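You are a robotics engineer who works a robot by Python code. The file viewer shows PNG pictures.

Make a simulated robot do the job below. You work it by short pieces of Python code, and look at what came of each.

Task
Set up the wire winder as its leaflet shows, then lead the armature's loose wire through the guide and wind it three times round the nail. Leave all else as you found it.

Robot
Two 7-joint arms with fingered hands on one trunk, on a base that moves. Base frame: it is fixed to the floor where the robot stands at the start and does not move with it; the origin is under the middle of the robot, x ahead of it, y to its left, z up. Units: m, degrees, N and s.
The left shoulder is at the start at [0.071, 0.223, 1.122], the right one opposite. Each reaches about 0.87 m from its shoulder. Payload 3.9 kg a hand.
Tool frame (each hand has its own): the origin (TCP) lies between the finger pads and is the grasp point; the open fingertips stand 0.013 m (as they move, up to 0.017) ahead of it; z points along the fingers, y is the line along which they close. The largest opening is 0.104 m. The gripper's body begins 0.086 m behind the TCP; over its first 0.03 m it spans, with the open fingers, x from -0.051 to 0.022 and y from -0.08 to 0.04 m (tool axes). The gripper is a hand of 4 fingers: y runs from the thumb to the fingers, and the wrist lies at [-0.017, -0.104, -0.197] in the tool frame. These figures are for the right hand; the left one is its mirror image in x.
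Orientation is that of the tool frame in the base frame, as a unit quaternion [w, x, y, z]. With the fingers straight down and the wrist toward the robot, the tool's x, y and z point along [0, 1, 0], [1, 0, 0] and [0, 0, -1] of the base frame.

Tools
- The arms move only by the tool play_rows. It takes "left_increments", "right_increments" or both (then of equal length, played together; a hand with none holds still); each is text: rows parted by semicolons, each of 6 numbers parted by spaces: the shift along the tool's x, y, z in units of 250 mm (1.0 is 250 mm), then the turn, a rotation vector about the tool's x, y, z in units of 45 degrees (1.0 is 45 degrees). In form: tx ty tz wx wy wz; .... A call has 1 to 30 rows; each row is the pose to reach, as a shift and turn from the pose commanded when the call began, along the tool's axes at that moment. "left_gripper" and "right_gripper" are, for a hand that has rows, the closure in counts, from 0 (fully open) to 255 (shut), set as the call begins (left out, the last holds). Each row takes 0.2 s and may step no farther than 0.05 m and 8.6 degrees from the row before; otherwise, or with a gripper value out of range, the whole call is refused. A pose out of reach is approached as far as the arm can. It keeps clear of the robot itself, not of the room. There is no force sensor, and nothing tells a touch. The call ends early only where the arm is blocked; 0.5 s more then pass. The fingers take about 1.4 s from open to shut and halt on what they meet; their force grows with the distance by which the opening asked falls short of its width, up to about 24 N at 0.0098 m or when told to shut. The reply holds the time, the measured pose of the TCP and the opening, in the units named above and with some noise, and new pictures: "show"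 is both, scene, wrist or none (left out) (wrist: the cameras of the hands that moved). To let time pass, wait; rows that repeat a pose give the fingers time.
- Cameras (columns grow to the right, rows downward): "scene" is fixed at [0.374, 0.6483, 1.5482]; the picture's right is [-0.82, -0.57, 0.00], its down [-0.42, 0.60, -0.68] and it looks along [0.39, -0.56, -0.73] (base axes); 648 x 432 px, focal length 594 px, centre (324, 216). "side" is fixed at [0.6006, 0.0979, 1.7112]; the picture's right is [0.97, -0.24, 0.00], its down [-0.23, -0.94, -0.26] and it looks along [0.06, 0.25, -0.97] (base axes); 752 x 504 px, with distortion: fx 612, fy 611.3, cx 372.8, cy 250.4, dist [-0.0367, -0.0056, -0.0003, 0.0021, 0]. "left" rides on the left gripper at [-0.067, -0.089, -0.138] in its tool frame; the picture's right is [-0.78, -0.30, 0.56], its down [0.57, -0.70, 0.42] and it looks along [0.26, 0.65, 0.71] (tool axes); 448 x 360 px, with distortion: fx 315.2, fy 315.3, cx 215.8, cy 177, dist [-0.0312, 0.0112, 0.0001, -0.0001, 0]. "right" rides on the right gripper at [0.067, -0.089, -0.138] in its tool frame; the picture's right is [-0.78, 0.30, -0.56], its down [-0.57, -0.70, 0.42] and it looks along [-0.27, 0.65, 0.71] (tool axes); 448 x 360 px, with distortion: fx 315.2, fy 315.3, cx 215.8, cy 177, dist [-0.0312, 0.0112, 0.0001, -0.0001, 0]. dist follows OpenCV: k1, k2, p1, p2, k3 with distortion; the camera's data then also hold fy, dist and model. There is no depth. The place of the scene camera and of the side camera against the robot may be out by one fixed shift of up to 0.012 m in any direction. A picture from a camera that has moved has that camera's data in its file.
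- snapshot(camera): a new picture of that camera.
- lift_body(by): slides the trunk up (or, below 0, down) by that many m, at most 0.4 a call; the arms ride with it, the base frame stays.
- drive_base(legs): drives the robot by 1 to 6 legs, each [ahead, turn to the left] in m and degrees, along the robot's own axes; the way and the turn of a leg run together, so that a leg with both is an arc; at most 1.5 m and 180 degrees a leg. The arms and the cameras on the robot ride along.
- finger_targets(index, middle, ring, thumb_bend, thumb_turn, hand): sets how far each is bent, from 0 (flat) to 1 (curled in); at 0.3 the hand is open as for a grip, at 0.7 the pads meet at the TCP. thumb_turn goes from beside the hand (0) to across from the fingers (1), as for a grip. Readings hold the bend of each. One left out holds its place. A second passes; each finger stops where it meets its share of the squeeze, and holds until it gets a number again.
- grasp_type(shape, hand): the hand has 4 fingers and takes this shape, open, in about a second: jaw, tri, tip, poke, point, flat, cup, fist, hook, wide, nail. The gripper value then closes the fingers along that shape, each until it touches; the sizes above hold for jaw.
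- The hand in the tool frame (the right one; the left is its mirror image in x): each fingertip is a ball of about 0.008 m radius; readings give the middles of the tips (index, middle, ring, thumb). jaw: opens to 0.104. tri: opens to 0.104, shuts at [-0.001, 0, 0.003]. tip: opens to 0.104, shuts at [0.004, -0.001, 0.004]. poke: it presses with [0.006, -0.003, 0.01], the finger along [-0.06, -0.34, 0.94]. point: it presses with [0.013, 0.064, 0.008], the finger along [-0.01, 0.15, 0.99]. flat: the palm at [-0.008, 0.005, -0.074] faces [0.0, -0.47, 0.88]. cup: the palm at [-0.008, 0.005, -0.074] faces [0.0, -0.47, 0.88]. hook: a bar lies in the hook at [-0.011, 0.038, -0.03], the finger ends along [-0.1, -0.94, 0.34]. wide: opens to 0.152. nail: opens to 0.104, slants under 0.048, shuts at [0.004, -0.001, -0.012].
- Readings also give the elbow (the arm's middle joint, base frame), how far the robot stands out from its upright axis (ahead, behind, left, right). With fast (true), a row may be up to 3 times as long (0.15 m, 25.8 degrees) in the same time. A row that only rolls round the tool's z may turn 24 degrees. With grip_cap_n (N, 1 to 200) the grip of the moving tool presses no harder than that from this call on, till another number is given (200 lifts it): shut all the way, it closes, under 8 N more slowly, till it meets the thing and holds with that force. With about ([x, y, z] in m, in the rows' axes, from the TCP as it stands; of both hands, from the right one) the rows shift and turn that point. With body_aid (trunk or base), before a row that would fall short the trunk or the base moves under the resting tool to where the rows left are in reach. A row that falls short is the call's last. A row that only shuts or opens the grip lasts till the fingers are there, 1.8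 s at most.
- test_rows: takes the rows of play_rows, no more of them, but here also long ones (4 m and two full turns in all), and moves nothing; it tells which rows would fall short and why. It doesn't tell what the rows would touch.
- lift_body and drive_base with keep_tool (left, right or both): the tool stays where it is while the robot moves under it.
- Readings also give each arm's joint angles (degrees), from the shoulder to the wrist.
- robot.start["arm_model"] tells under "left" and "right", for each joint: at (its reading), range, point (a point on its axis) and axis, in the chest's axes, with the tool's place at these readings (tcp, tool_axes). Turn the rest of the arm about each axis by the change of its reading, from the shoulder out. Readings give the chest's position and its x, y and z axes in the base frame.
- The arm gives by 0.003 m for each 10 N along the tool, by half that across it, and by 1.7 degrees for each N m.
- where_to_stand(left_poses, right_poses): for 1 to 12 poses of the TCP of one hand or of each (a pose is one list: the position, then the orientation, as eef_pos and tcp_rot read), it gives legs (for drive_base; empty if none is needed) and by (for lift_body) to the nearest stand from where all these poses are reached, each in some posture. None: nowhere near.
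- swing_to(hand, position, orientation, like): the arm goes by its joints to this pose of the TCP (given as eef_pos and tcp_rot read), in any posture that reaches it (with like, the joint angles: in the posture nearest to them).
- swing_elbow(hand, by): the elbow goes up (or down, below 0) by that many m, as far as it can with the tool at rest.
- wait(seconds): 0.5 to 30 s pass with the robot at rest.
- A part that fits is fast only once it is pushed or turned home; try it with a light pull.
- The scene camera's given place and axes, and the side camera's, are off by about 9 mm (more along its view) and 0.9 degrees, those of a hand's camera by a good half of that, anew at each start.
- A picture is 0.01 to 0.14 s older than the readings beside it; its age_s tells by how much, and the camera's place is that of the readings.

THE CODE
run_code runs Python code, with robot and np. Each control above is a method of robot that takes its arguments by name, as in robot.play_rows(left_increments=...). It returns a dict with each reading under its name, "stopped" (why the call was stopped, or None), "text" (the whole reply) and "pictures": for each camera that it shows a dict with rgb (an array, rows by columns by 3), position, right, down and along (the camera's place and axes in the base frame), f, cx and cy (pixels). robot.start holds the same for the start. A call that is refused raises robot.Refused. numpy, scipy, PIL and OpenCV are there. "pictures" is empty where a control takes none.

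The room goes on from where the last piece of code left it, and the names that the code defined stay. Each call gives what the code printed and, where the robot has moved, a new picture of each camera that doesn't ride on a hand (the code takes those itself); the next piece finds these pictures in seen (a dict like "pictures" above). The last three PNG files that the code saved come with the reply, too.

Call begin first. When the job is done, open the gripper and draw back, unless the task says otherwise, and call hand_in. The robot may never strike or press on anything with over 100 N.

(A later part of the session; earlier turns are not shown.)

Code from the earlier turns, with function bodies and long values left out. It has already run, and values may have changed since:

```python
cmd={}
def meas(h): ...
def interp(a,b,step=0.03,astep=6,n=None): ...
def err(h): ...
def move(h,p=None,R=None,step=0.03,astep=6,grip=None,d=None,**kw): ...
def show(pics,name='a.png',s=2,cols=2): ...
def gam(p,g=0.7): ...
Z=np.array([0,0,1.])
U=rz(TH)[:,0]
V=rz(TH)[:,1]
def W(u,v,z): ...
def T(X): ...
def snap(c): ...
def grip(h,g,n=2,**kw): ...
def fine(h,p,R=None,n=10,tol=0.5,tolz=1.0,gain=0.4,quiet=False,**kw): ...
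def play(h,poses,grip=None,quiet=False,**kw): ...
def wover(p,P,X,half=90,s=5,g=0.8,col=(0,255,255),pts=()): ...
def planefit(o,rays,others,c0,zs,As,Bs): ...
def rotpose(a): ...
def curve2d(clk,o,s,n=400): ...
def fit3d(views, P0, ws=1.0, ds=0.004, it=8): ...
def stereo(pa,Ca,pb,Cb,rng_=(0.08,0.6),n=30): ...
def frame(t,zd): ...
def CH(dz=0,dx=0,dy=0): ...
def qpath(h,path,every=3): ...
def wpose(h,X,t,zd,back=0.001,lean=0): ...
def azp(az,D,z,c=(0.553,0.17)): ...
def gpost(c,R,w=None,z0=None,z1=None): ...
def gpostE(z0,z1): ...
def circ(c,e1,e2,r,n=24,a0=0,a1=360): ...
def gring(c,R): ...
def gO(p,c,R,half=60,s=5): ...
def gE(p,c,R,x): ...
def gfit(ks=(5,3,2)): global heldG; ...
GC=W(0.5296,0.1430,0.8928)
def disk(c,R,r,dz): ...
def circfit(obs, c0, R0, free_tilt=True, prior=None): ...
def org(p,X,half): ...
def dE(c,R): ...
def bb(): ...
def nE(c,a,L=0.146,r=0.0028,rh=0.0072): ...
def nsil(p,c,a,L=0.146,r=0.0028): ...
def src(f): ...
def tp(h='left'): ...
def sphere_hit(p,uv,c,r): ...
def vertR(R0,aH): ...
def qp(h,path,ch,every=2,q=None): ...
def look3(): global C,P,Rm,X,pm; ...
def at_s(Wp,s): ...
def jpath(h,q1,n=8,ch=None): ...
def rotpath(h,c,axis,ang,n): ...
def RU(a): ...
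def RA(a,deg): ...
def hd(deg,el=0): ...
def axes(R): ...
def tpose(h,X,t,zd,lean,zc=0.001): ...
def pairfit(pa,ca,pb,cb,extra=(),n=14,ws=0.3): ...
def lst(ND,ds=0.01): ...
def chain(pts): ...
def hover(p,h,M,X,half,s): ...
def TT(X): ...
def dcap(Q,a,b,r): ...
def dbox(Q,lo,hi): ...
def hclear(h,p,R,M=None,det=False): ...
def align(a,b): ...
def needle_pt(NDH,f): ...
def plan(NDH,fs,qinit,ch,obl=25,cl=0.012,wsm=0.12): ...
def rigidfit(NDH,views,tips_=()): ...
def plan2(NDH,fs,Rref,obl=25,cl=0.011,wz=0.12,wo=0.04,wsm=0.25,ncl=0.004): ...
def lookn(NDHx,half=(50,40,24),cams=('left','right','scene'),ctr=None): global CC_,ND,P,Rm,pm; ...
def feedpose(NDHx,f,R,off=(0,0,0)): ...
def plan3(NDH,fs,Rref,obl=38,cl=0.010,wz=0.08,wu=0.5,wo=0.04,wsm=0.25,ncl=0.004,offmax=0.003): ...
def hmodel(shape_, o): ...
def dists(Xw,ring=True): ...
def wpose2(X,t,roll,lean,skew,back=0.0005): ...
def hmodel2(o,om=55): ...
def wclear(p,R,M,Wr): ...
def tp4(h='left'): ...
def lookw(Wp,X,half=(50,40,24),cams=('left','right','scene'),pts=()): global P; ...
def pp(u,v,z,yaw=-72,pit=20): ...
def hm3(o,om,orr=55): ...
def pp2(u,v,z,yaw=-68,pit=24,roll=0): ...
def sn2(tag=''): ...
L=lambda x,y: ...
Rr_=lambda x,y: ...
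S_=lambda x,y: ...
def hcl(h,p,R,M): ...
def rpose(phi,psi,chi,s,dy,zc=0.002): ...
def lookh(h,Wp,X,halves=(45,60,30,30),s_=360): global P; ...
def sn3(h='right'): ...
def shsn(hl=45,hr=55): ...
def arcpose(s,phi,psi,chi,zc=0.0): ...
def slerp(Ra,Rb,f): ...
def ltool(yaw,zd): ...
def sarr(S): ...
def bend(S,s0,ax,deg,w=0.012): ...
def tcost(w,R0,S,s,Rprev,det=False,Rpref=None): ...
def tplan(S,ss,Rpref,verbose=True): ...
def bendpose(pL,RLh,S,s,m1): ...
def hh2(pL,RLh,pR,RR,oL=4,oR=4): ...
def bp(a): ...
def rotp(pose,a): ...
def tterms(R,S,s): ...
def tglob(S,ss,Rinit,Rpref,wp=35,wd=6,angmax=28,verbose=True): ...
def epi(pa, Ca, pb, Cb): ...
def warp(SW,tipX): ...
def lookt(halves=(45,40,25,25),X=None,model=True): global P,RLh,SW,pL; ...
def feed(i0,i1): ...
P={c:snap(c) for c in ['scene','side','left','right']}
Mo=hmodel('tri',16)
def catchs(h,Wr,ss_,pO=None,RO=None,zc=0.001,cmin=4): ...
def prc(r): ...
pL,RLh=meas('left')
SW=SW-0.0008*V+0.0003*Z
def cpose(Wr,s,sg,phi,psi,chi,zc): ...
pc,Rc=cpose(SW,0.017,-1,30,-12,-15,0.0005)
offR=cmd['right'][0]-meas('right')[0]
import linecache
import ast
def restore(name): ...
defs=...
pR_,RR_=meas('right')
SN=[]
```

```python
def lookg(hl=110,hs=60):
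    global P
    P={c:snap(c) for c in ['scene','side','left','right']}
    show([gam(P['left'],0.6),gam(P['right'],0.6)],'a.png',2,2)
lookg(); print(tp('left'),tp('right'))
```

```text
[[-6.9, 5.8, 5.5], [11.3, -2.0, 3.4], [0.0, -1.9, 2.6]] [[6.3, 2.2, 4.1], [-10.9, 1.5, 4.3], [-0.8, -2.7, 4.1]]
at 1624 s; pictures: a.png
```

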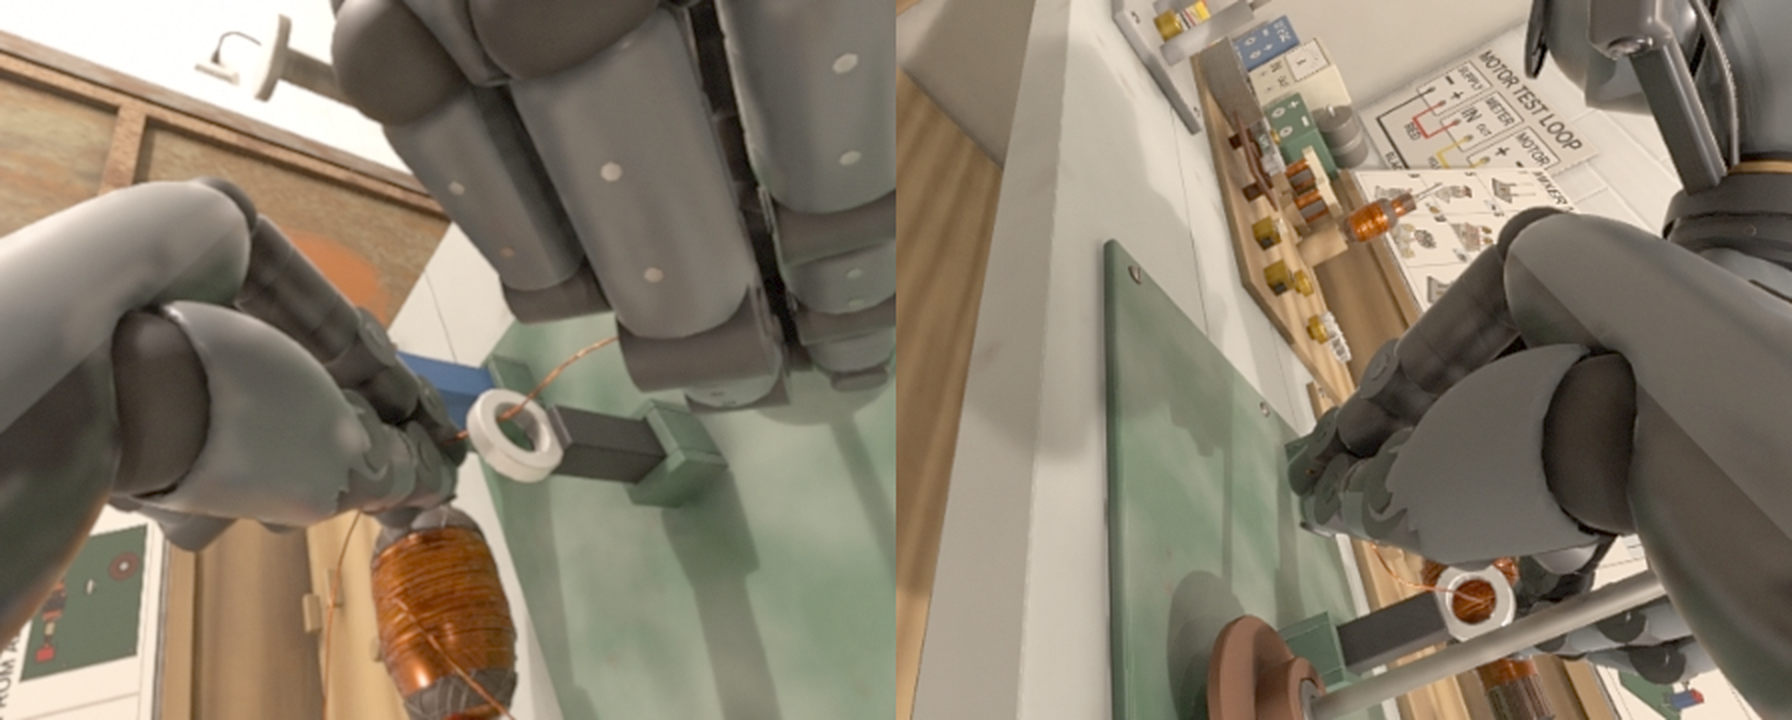

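```python
def sng():
    SN.append({c:snap(c) for c in ['left','right','scene','side']})
def shg(hl=90,hr=60,cams=('left','right'),X=None,sz=440,name='a.png'):
    X=GC if X is None else X
    show([wover(s[c],None,X,half=hh_,s=sz/2/hh_,g=0.6) for c,hh_ in zip(cams,(hl,hr)) for s in SN],name,1,len(SN)); print()
SN=[]
for g in (243,232,218):
    grip('left',g,3); sng(); print(g,tp('left'))
shg()
show([wover(s['scene'],None,(310,310),half=140,s=2,g=0.6) for s in SN],'b.png',1,3)
```

```text
243 [[-8.3, 10.8, 3.2], [11.3, 10.3, 4.6], [-0.5, -11.9, 2.9]]
232 [[-7.6, 11.7, 4.2], [10.9, 11.9, 4.0], [0.0, -14.4, 3.1]]
218 [[-7.2, 14.7, 4.5], [10.9, 14.3, 3.5], [0.3, -17.6, 3.1]]
origin (168, 126) s 2.4444444444444446; origin (168, 126) s 2.4444444444444446; origin (168, 126) s 2.4444444444444446; origin (231, 239) s 3.6666666666666665; origin (231, 240) s 3.6666666666666665; origin (231, 239) s 3.6666666666666665; 
origin (170, 170) s 2; origin (170, 170) s 2; origin (170, 170) s 2;
at 1627 s; pictures: scene, side, a.png, b.png
```

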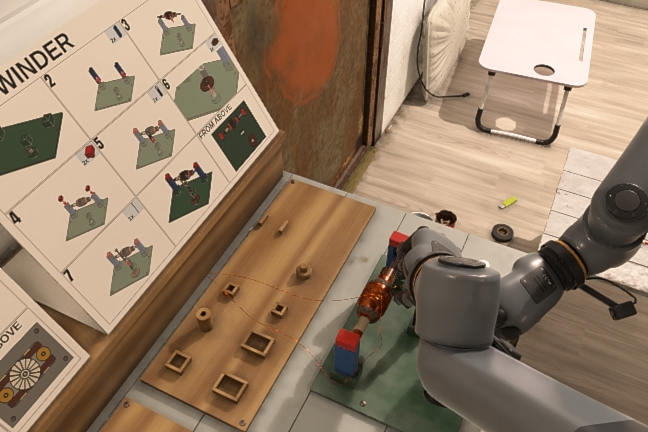

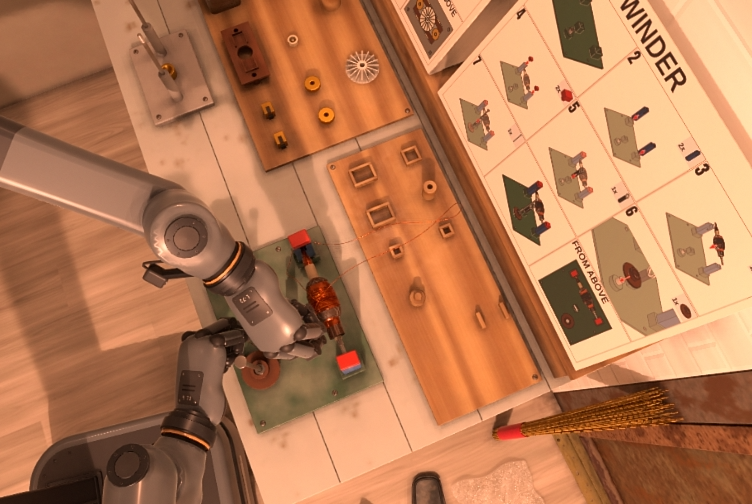

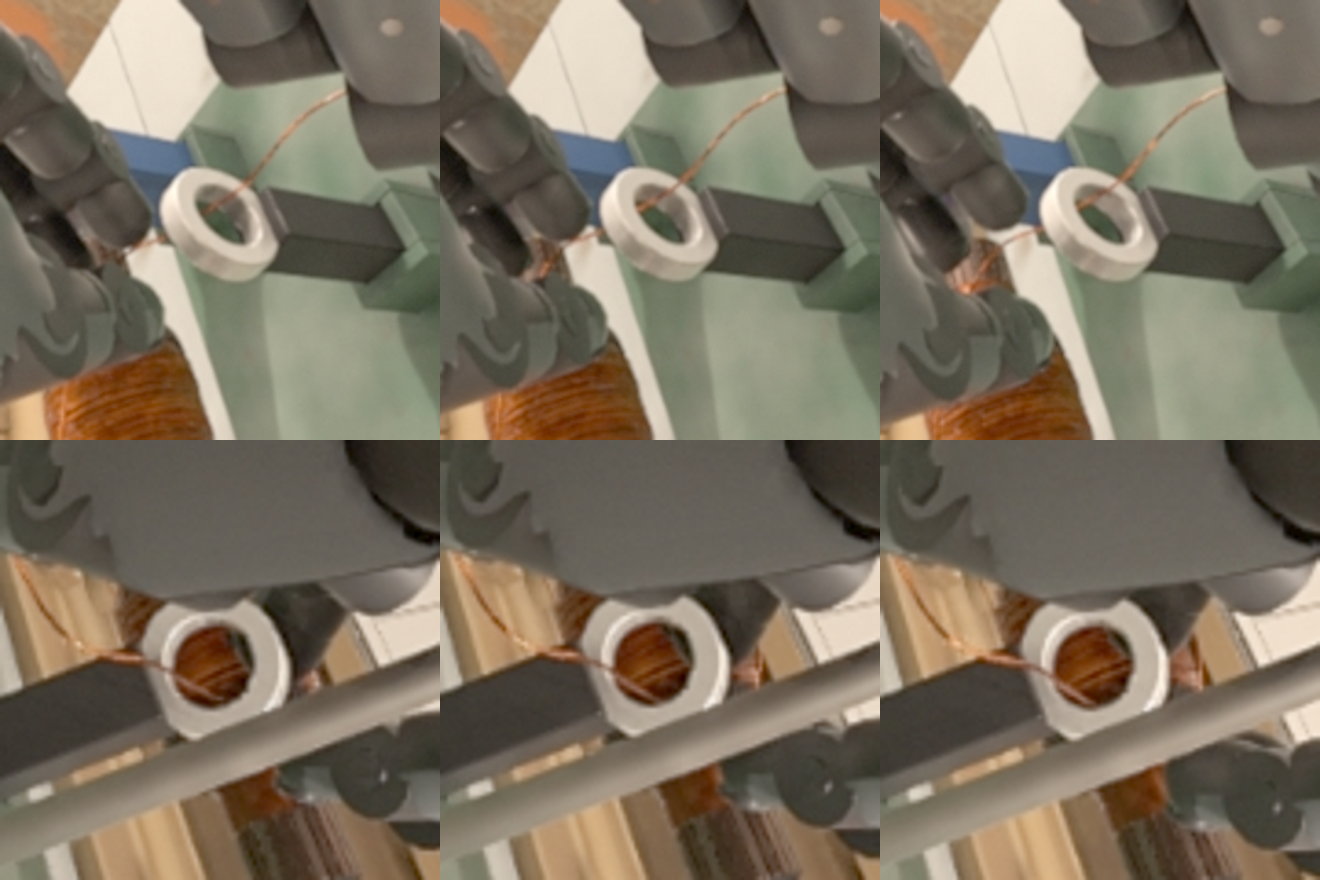

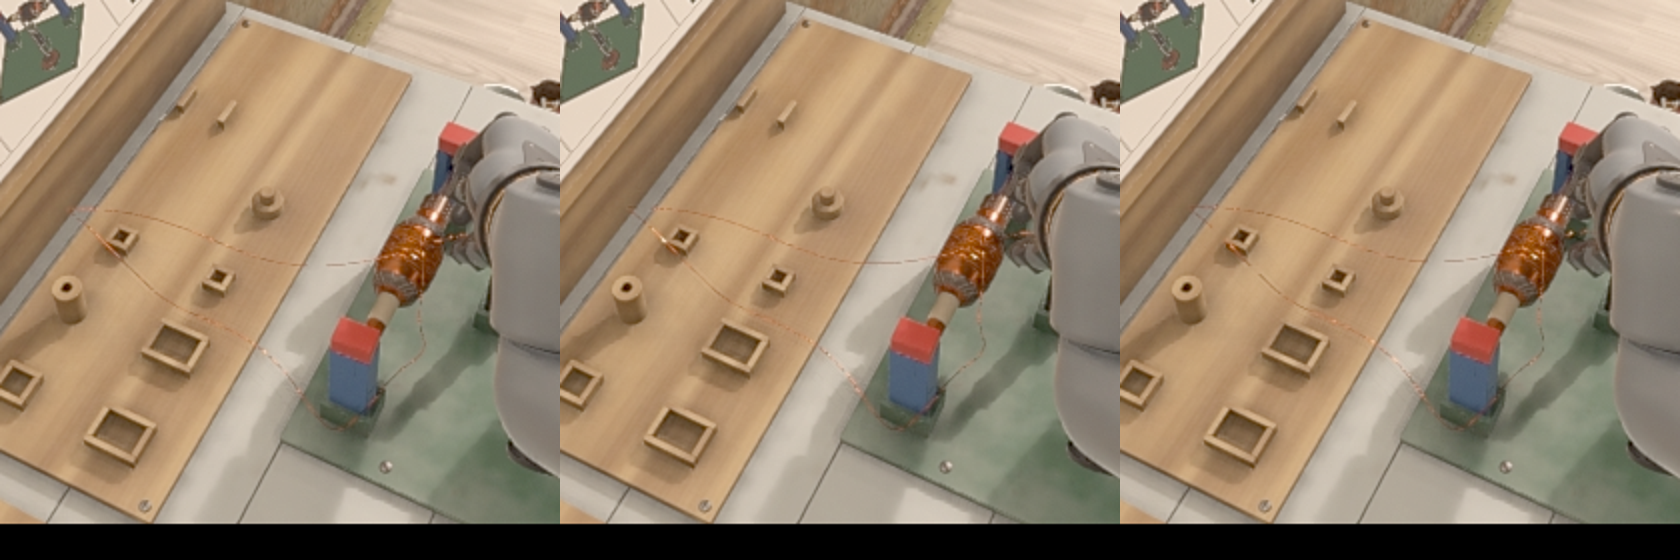

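```python
c0=cmd['left']
path=interp(c0,(c0[0]+0.03*Z-0.003*U,c0[1]),0.006,3); path+=interp(path[-1],(c0[0]+0.075*Z+0.02*V,c0[1]),0.015,3)
print([min(hclear('left',p,R,hmodel('tri',18),True).values()) for p,R in path],[hh2(p,R,*meas('right'),18,4) for p,R in path])
play('left',path)
P={c:snap(c) for c in ['scene','side','left','right']}
show([gam(P['left'],0.6),gam(P['right'],0.6)],'a.png',2,2)
```

```text
[12, 13, 14, 16, 19, 21, 27, 34, 40, 47] [26, 28, 31, 34, 36, 40, 48, 57, 66, 70]
left uvz [0.555  0.1592 0.982 ] err mm [ 0.4 -0.6 -0.3] deg [ 0.  -0.1  0.1] w 0.0134
at 1630 s; pictures: scene, side, a.png
```

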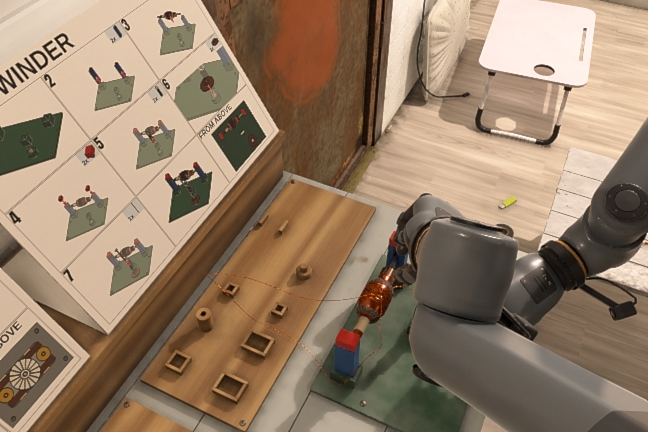

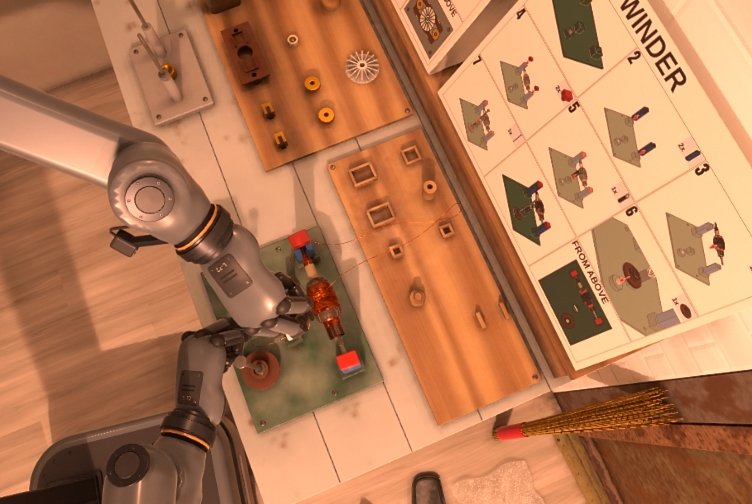

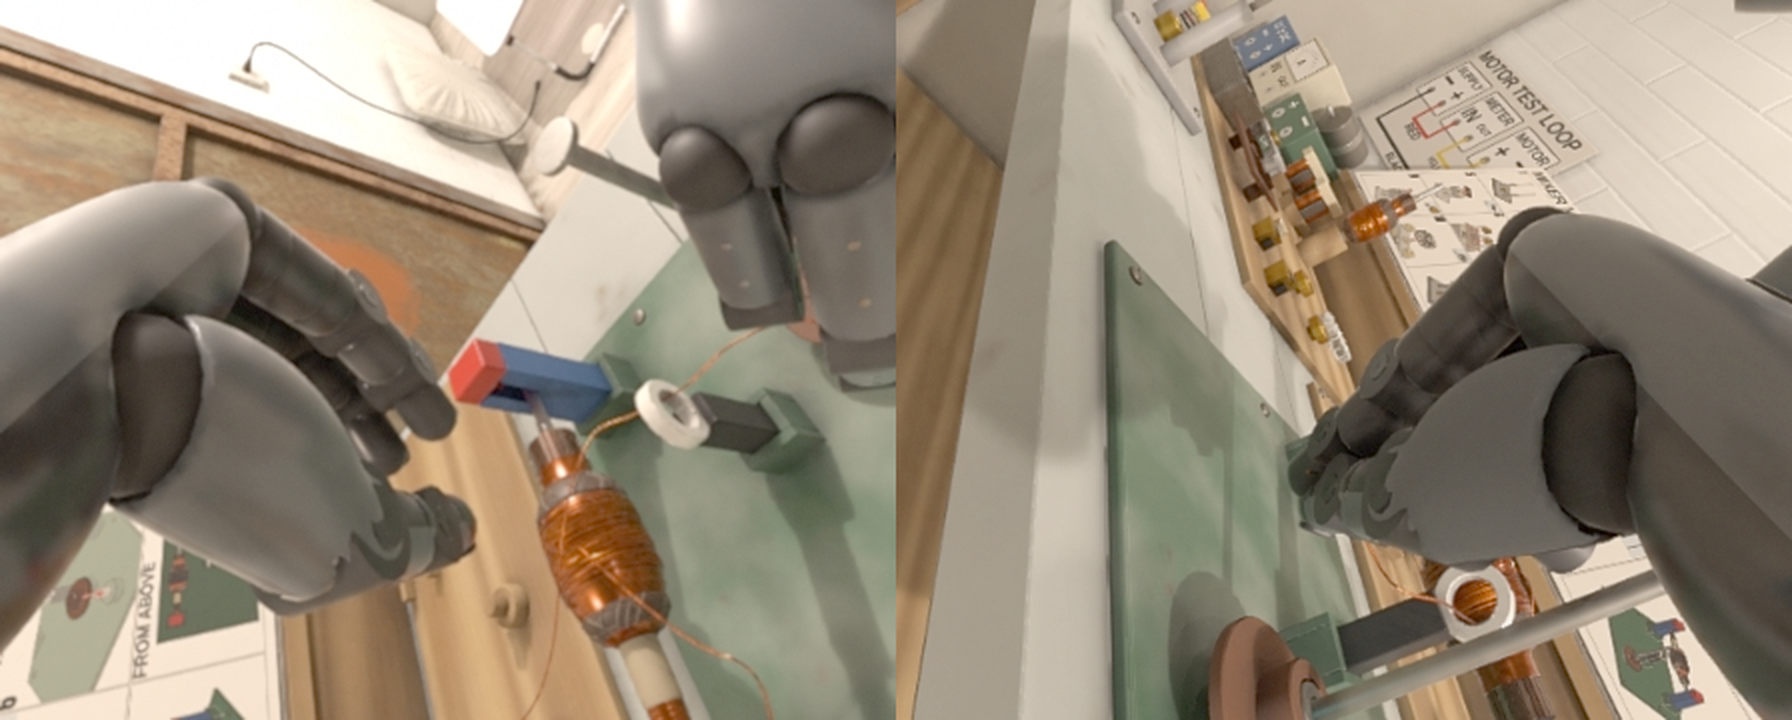

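```python
move('left',W(0.55,0.245,1.0),ltool(-80,0.4*U-0.05*V-0.9*Z),step=0.02)
P={c:snap(c) for c in ['scene','side','left','right']}
Xm=W(0.55,0.15,0.9)
show([wover(P[c],None,Xm,half=hh_,s=400/hh_,g=0.6) for c,hh_ in zip(['left','right','scene','side'],(100,50,80,80))],'a.png',1,2)
```

```text
left uvz [0.5519 0.2444 0.9992] err mm [ 1.9 -0.6 -0.8] deg [-0.1 -0.3  0.1] w 0.0135
origin (193, 58) s 4.0; origin (252, 244) s 8.0; origin (327, 217) s 5.0; origin (219, 240) s 5.0;
at 1631 s; pictures: scene, side, a.png
```

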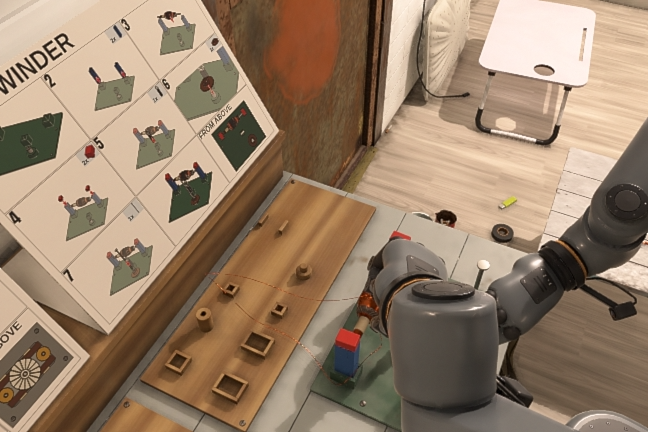

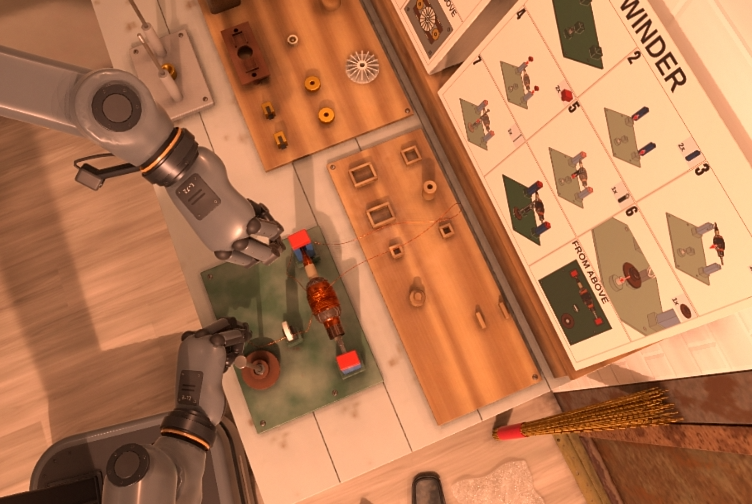

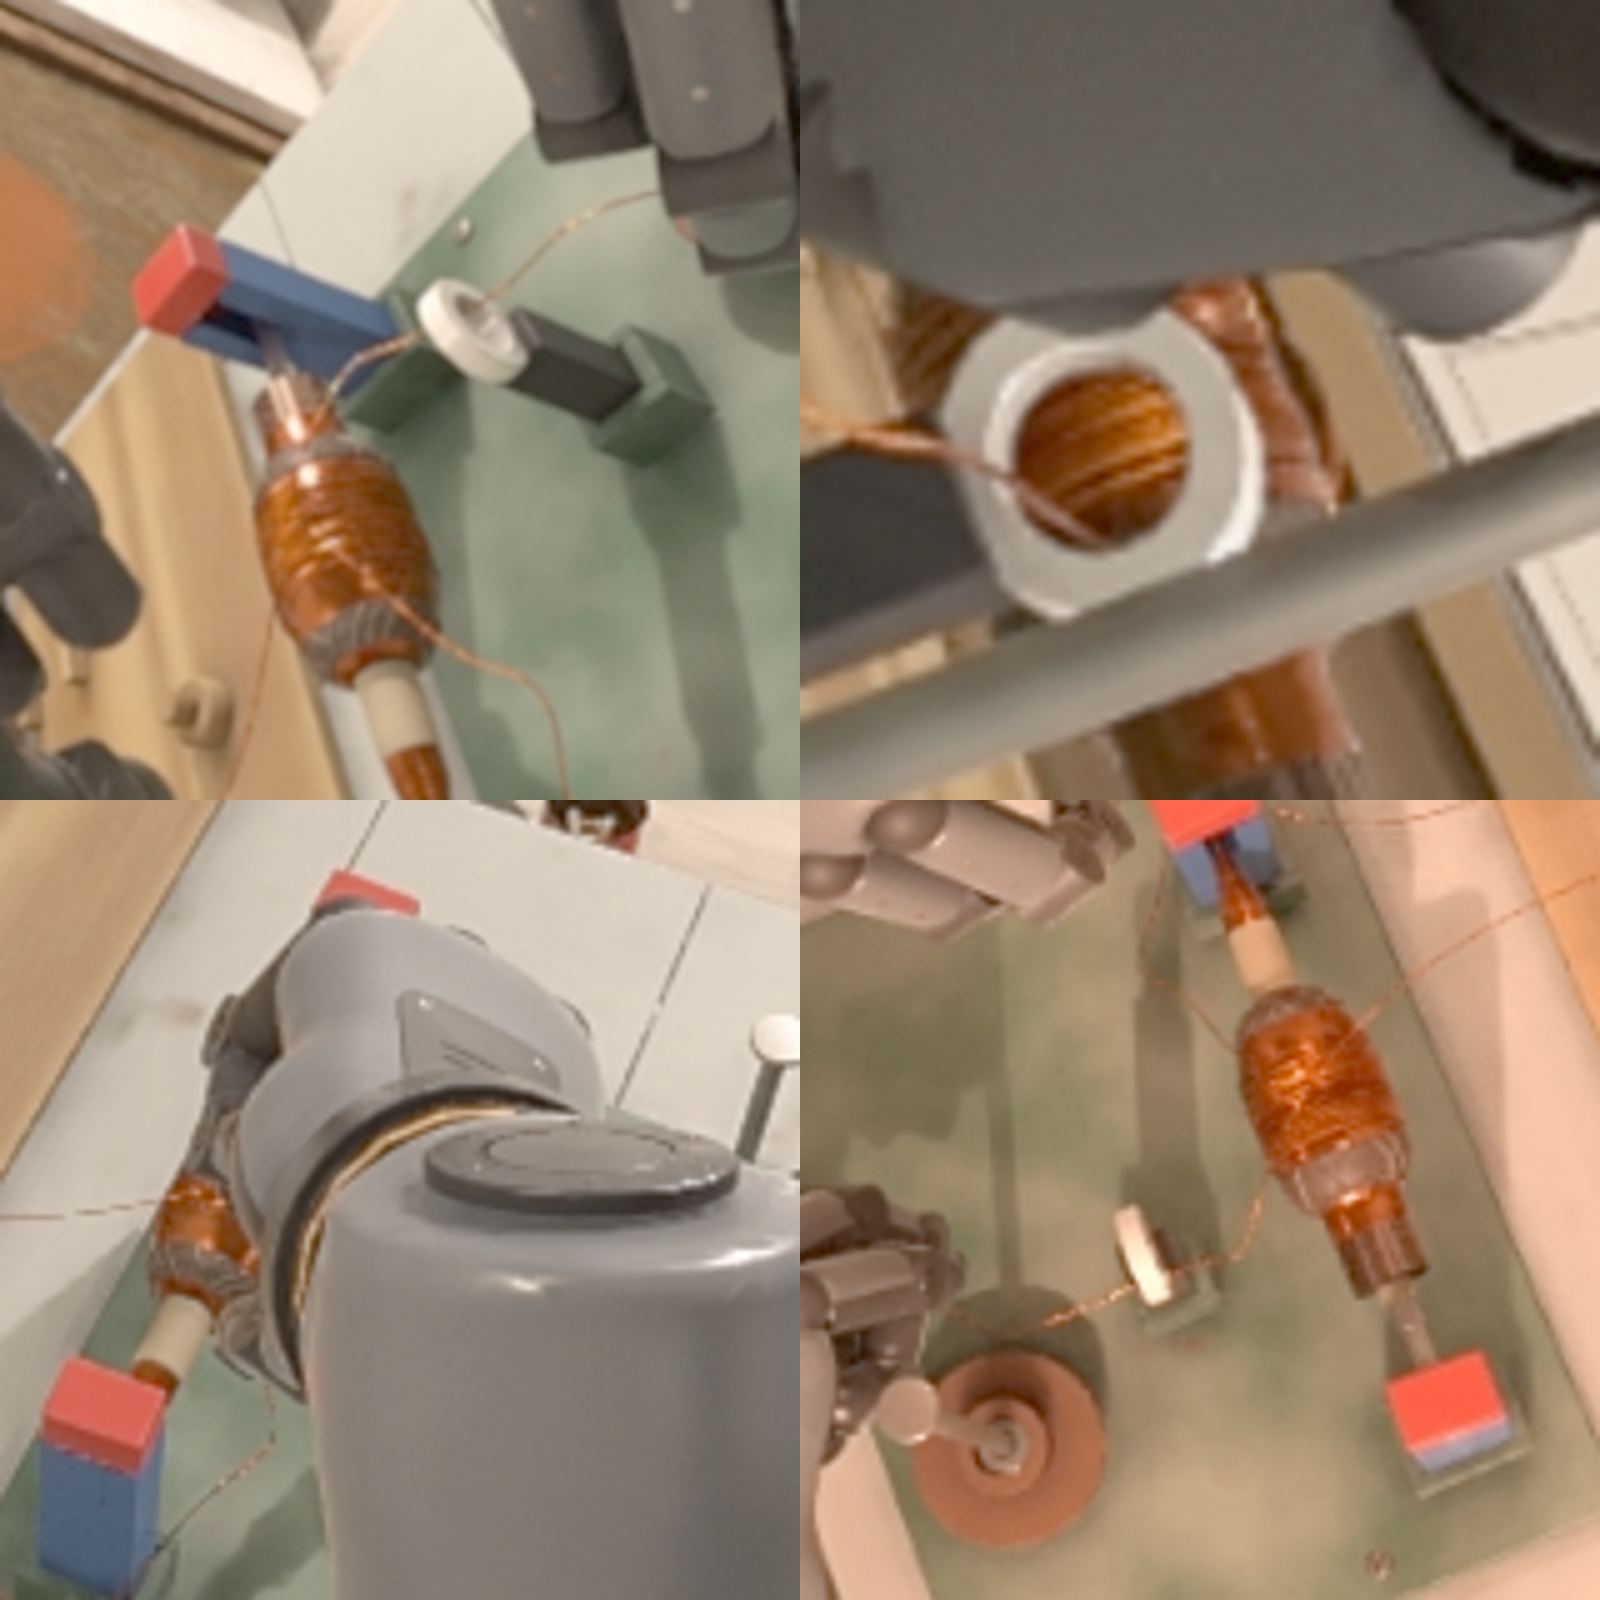

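```python
SN=[]
for k in range(4):
    move('right',d=-0.008*U+0.001*Z+0.001*V,step=0.003,quiet=True); sng()
print(T(meas('right')[0]),tp('right'))
show([wover(s[c],None,GC,half=hh_,s=200/hh_,g=0.6) for c,hh_ in (('left',60),('right',40),('side',45)) for s in SN],'a.png',1,4)
```

```text
[0.4321 0.1697 0.8791] [[7.8, 1.8, 3.9], [-11.0, -0.2, 4.5], [-1.2, -2.5, 3.6]]
origin (252, 79) s 3.3333333333333335; origin (252, 79) s 3.3333333333333335; origin (252, 79) s 3.3333333333333335; origin (252, 79) s 3.3333333333333335; origin (249, 267) s 5.0; origin (252, 270) s 5.0; origin (252, 274) s 5.0; origin (256, 279) s 5.0; origin (242, 286) s 4.444444444444445; origin (242, 286) s 4.444444444444445; origin (242, 286) s 4.444444444444445; origin (242, 286) s 4.444444444444445;
at 1635 s; pictures: scene, side, a.png
```

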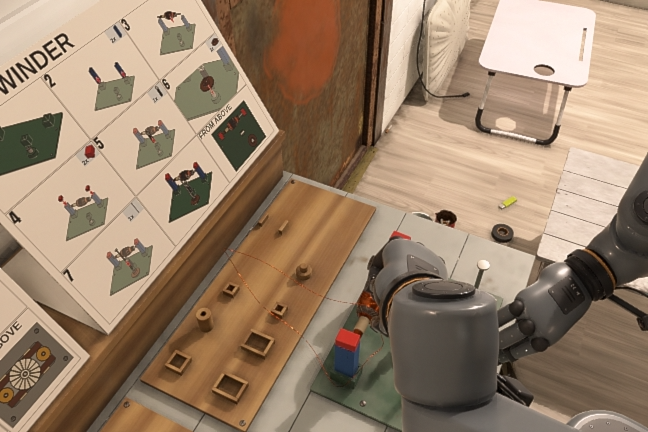

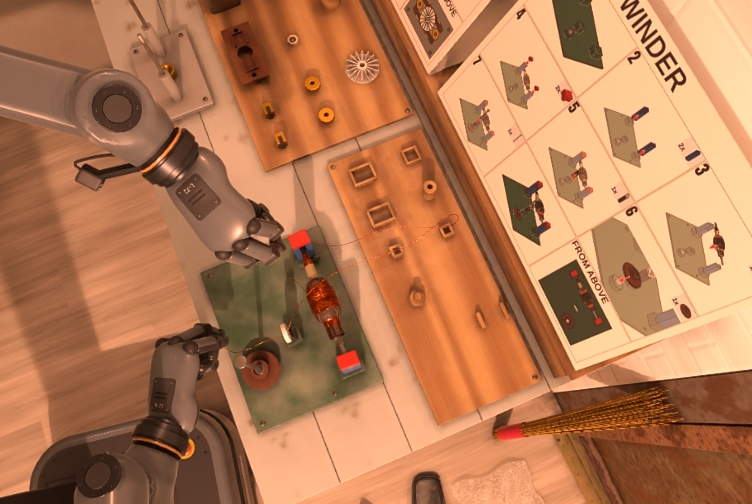

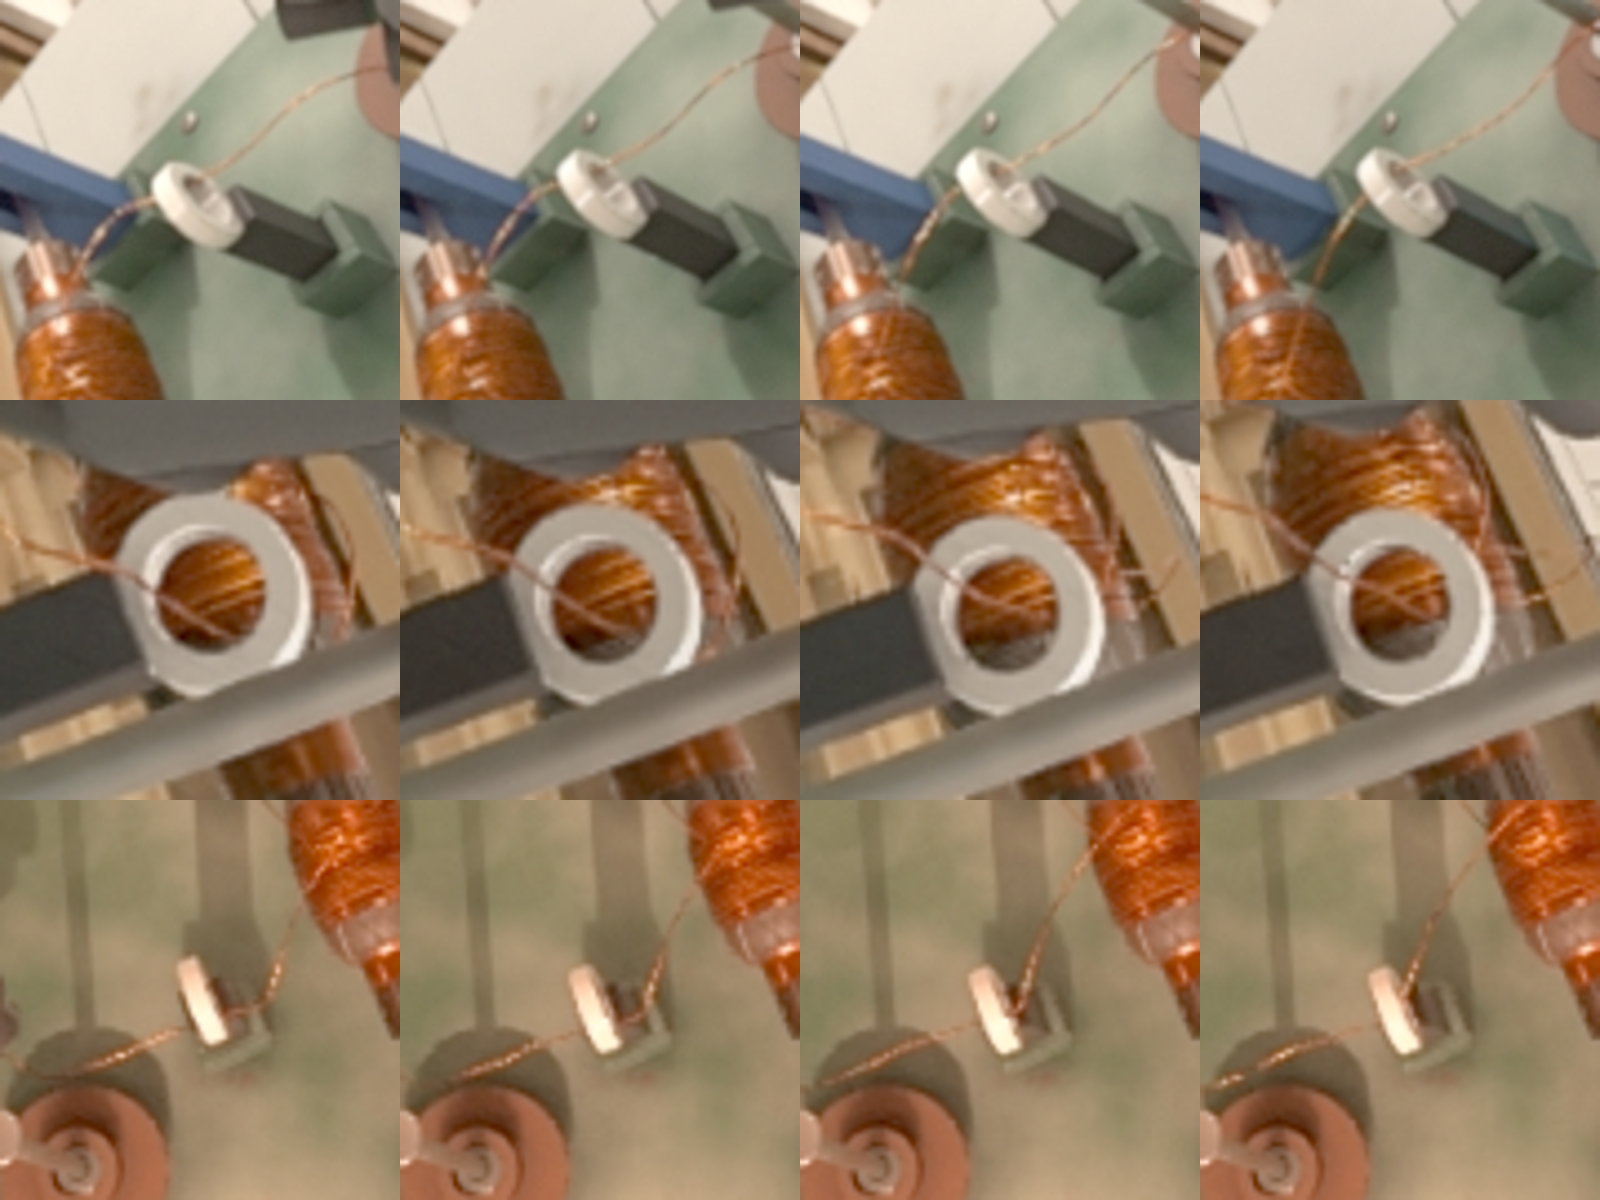

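```python
SN=[]
for k in range(4):
    move('right',d=-0.006*U-0.0005*Z-0.001*V,step=0.002,quiet=True); sng()
print(T(meas('right')[0]),tp('right'))
show([wover(s[c],None,GC,half=hh_,s=200/hh_,g=0.6) for c,hh_ in (('left',60),('right',40),('side',45)) for s in SN],'a.png',1,4)
```

```text
[0.4094 0.1647 0.8776] [[7.8, 1.8, 3.9], [-11.0, -0.2, 4.5], [-1.2, -2.5, 3.6]]
origin (252, 79) s 3.3333333333333335; origin (252, 80) s 3.3333333333333335; origin (252, 79) s 3.3333333333333335; origin (252, 79) s 3.3333333333333335; origin (255, 275) s 5.0; origin (258, 278) s 5.0; origin (258, 278) s 5.0; origin (260, 276) s 5.0; origin (242, 286) s 4.444444444444445; origin (242, 286) s 4.444444444444445; origin (242, 286) s 4.444444444444445; origin (242, 286) s 4.444444444444445;
at 1640 s; pictures: scene, side, a.png
```

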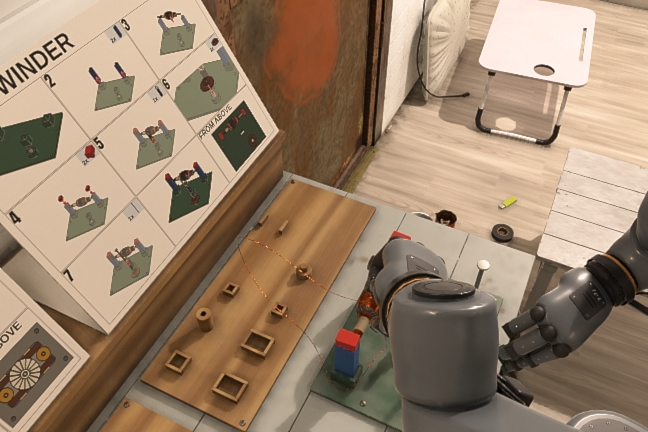

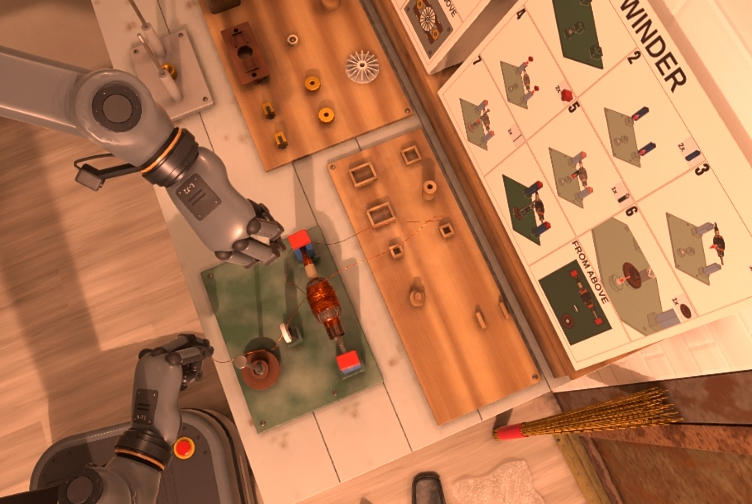

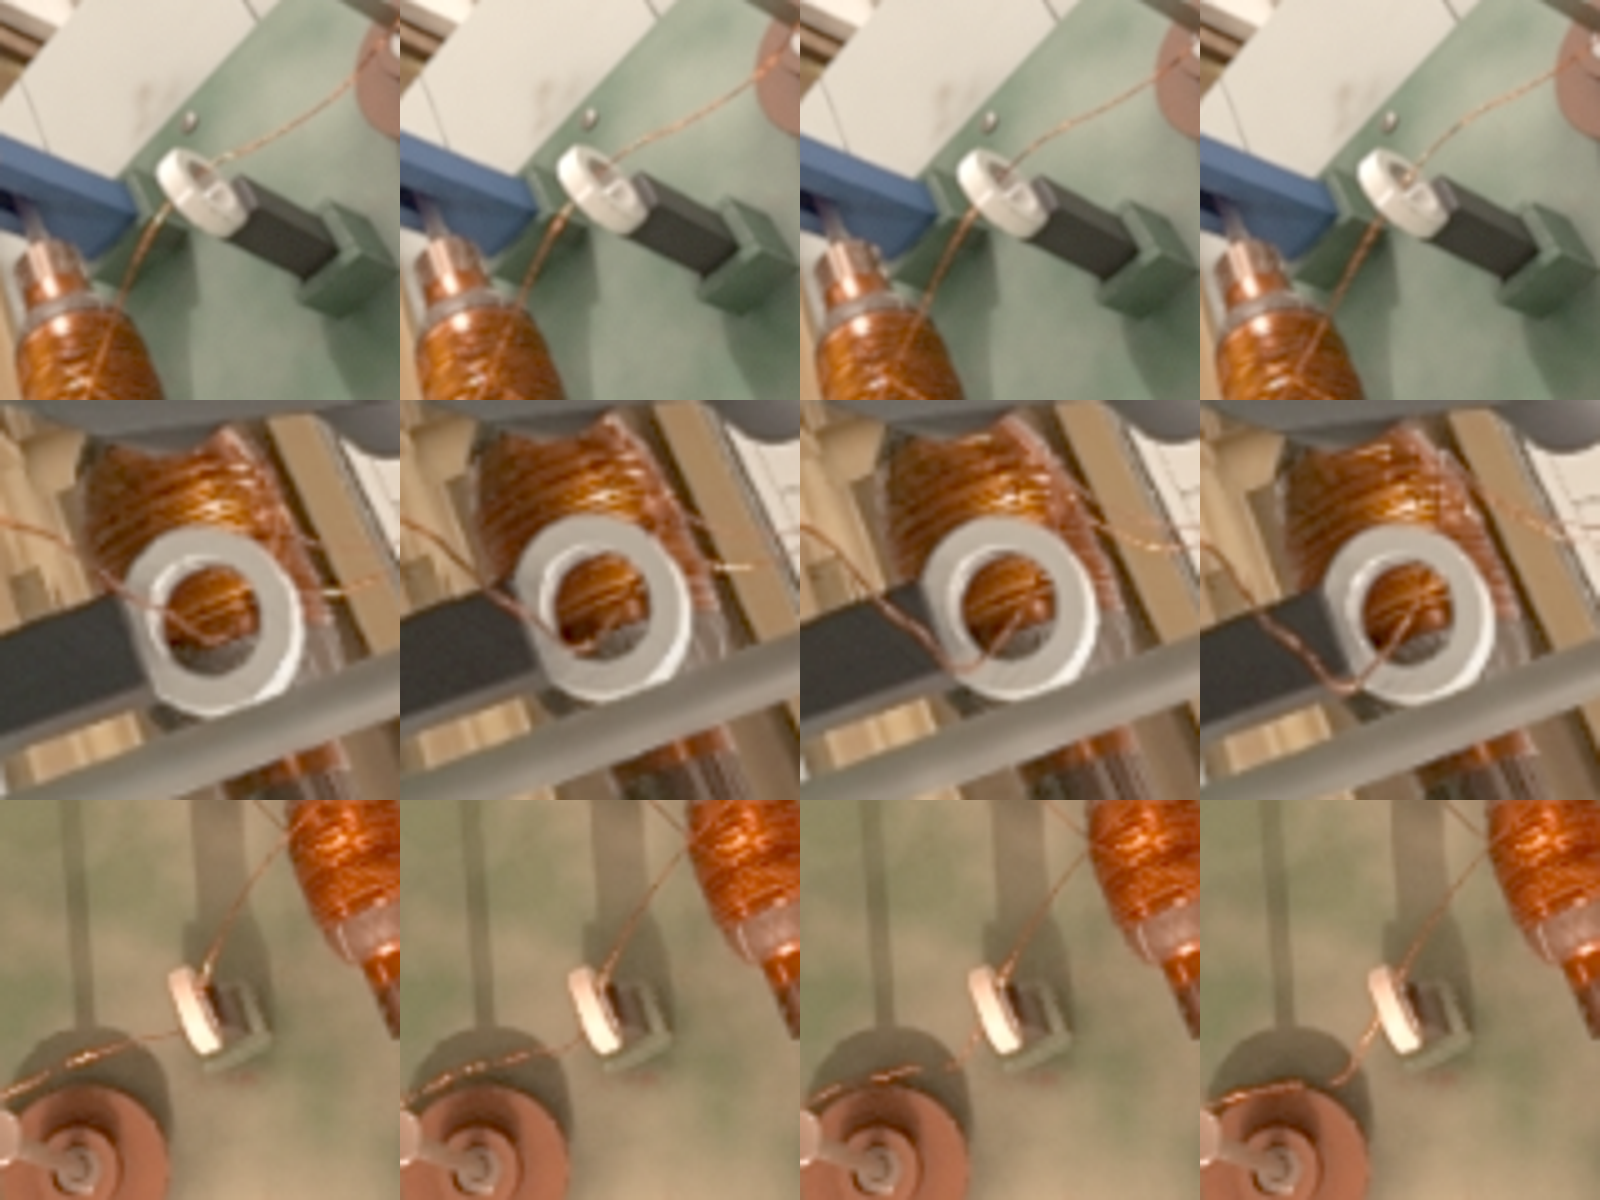

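```python
P=SN[-1]
show([wover(P['scene'],None,(310,305),half=90,s=5,g=0.6),wover(P['side'],None,(330,300),half=125,s=3.6,g=0.6)],'a.png',1,2)
show([gam(P['left'],0.6),gam(P['right'],0.6)],'b.png',2,2)
```

```text
origin (220, 215) s 5; origin (205, 175) s 3.6;
at 1640 s; pictures: a.png, b.png
```

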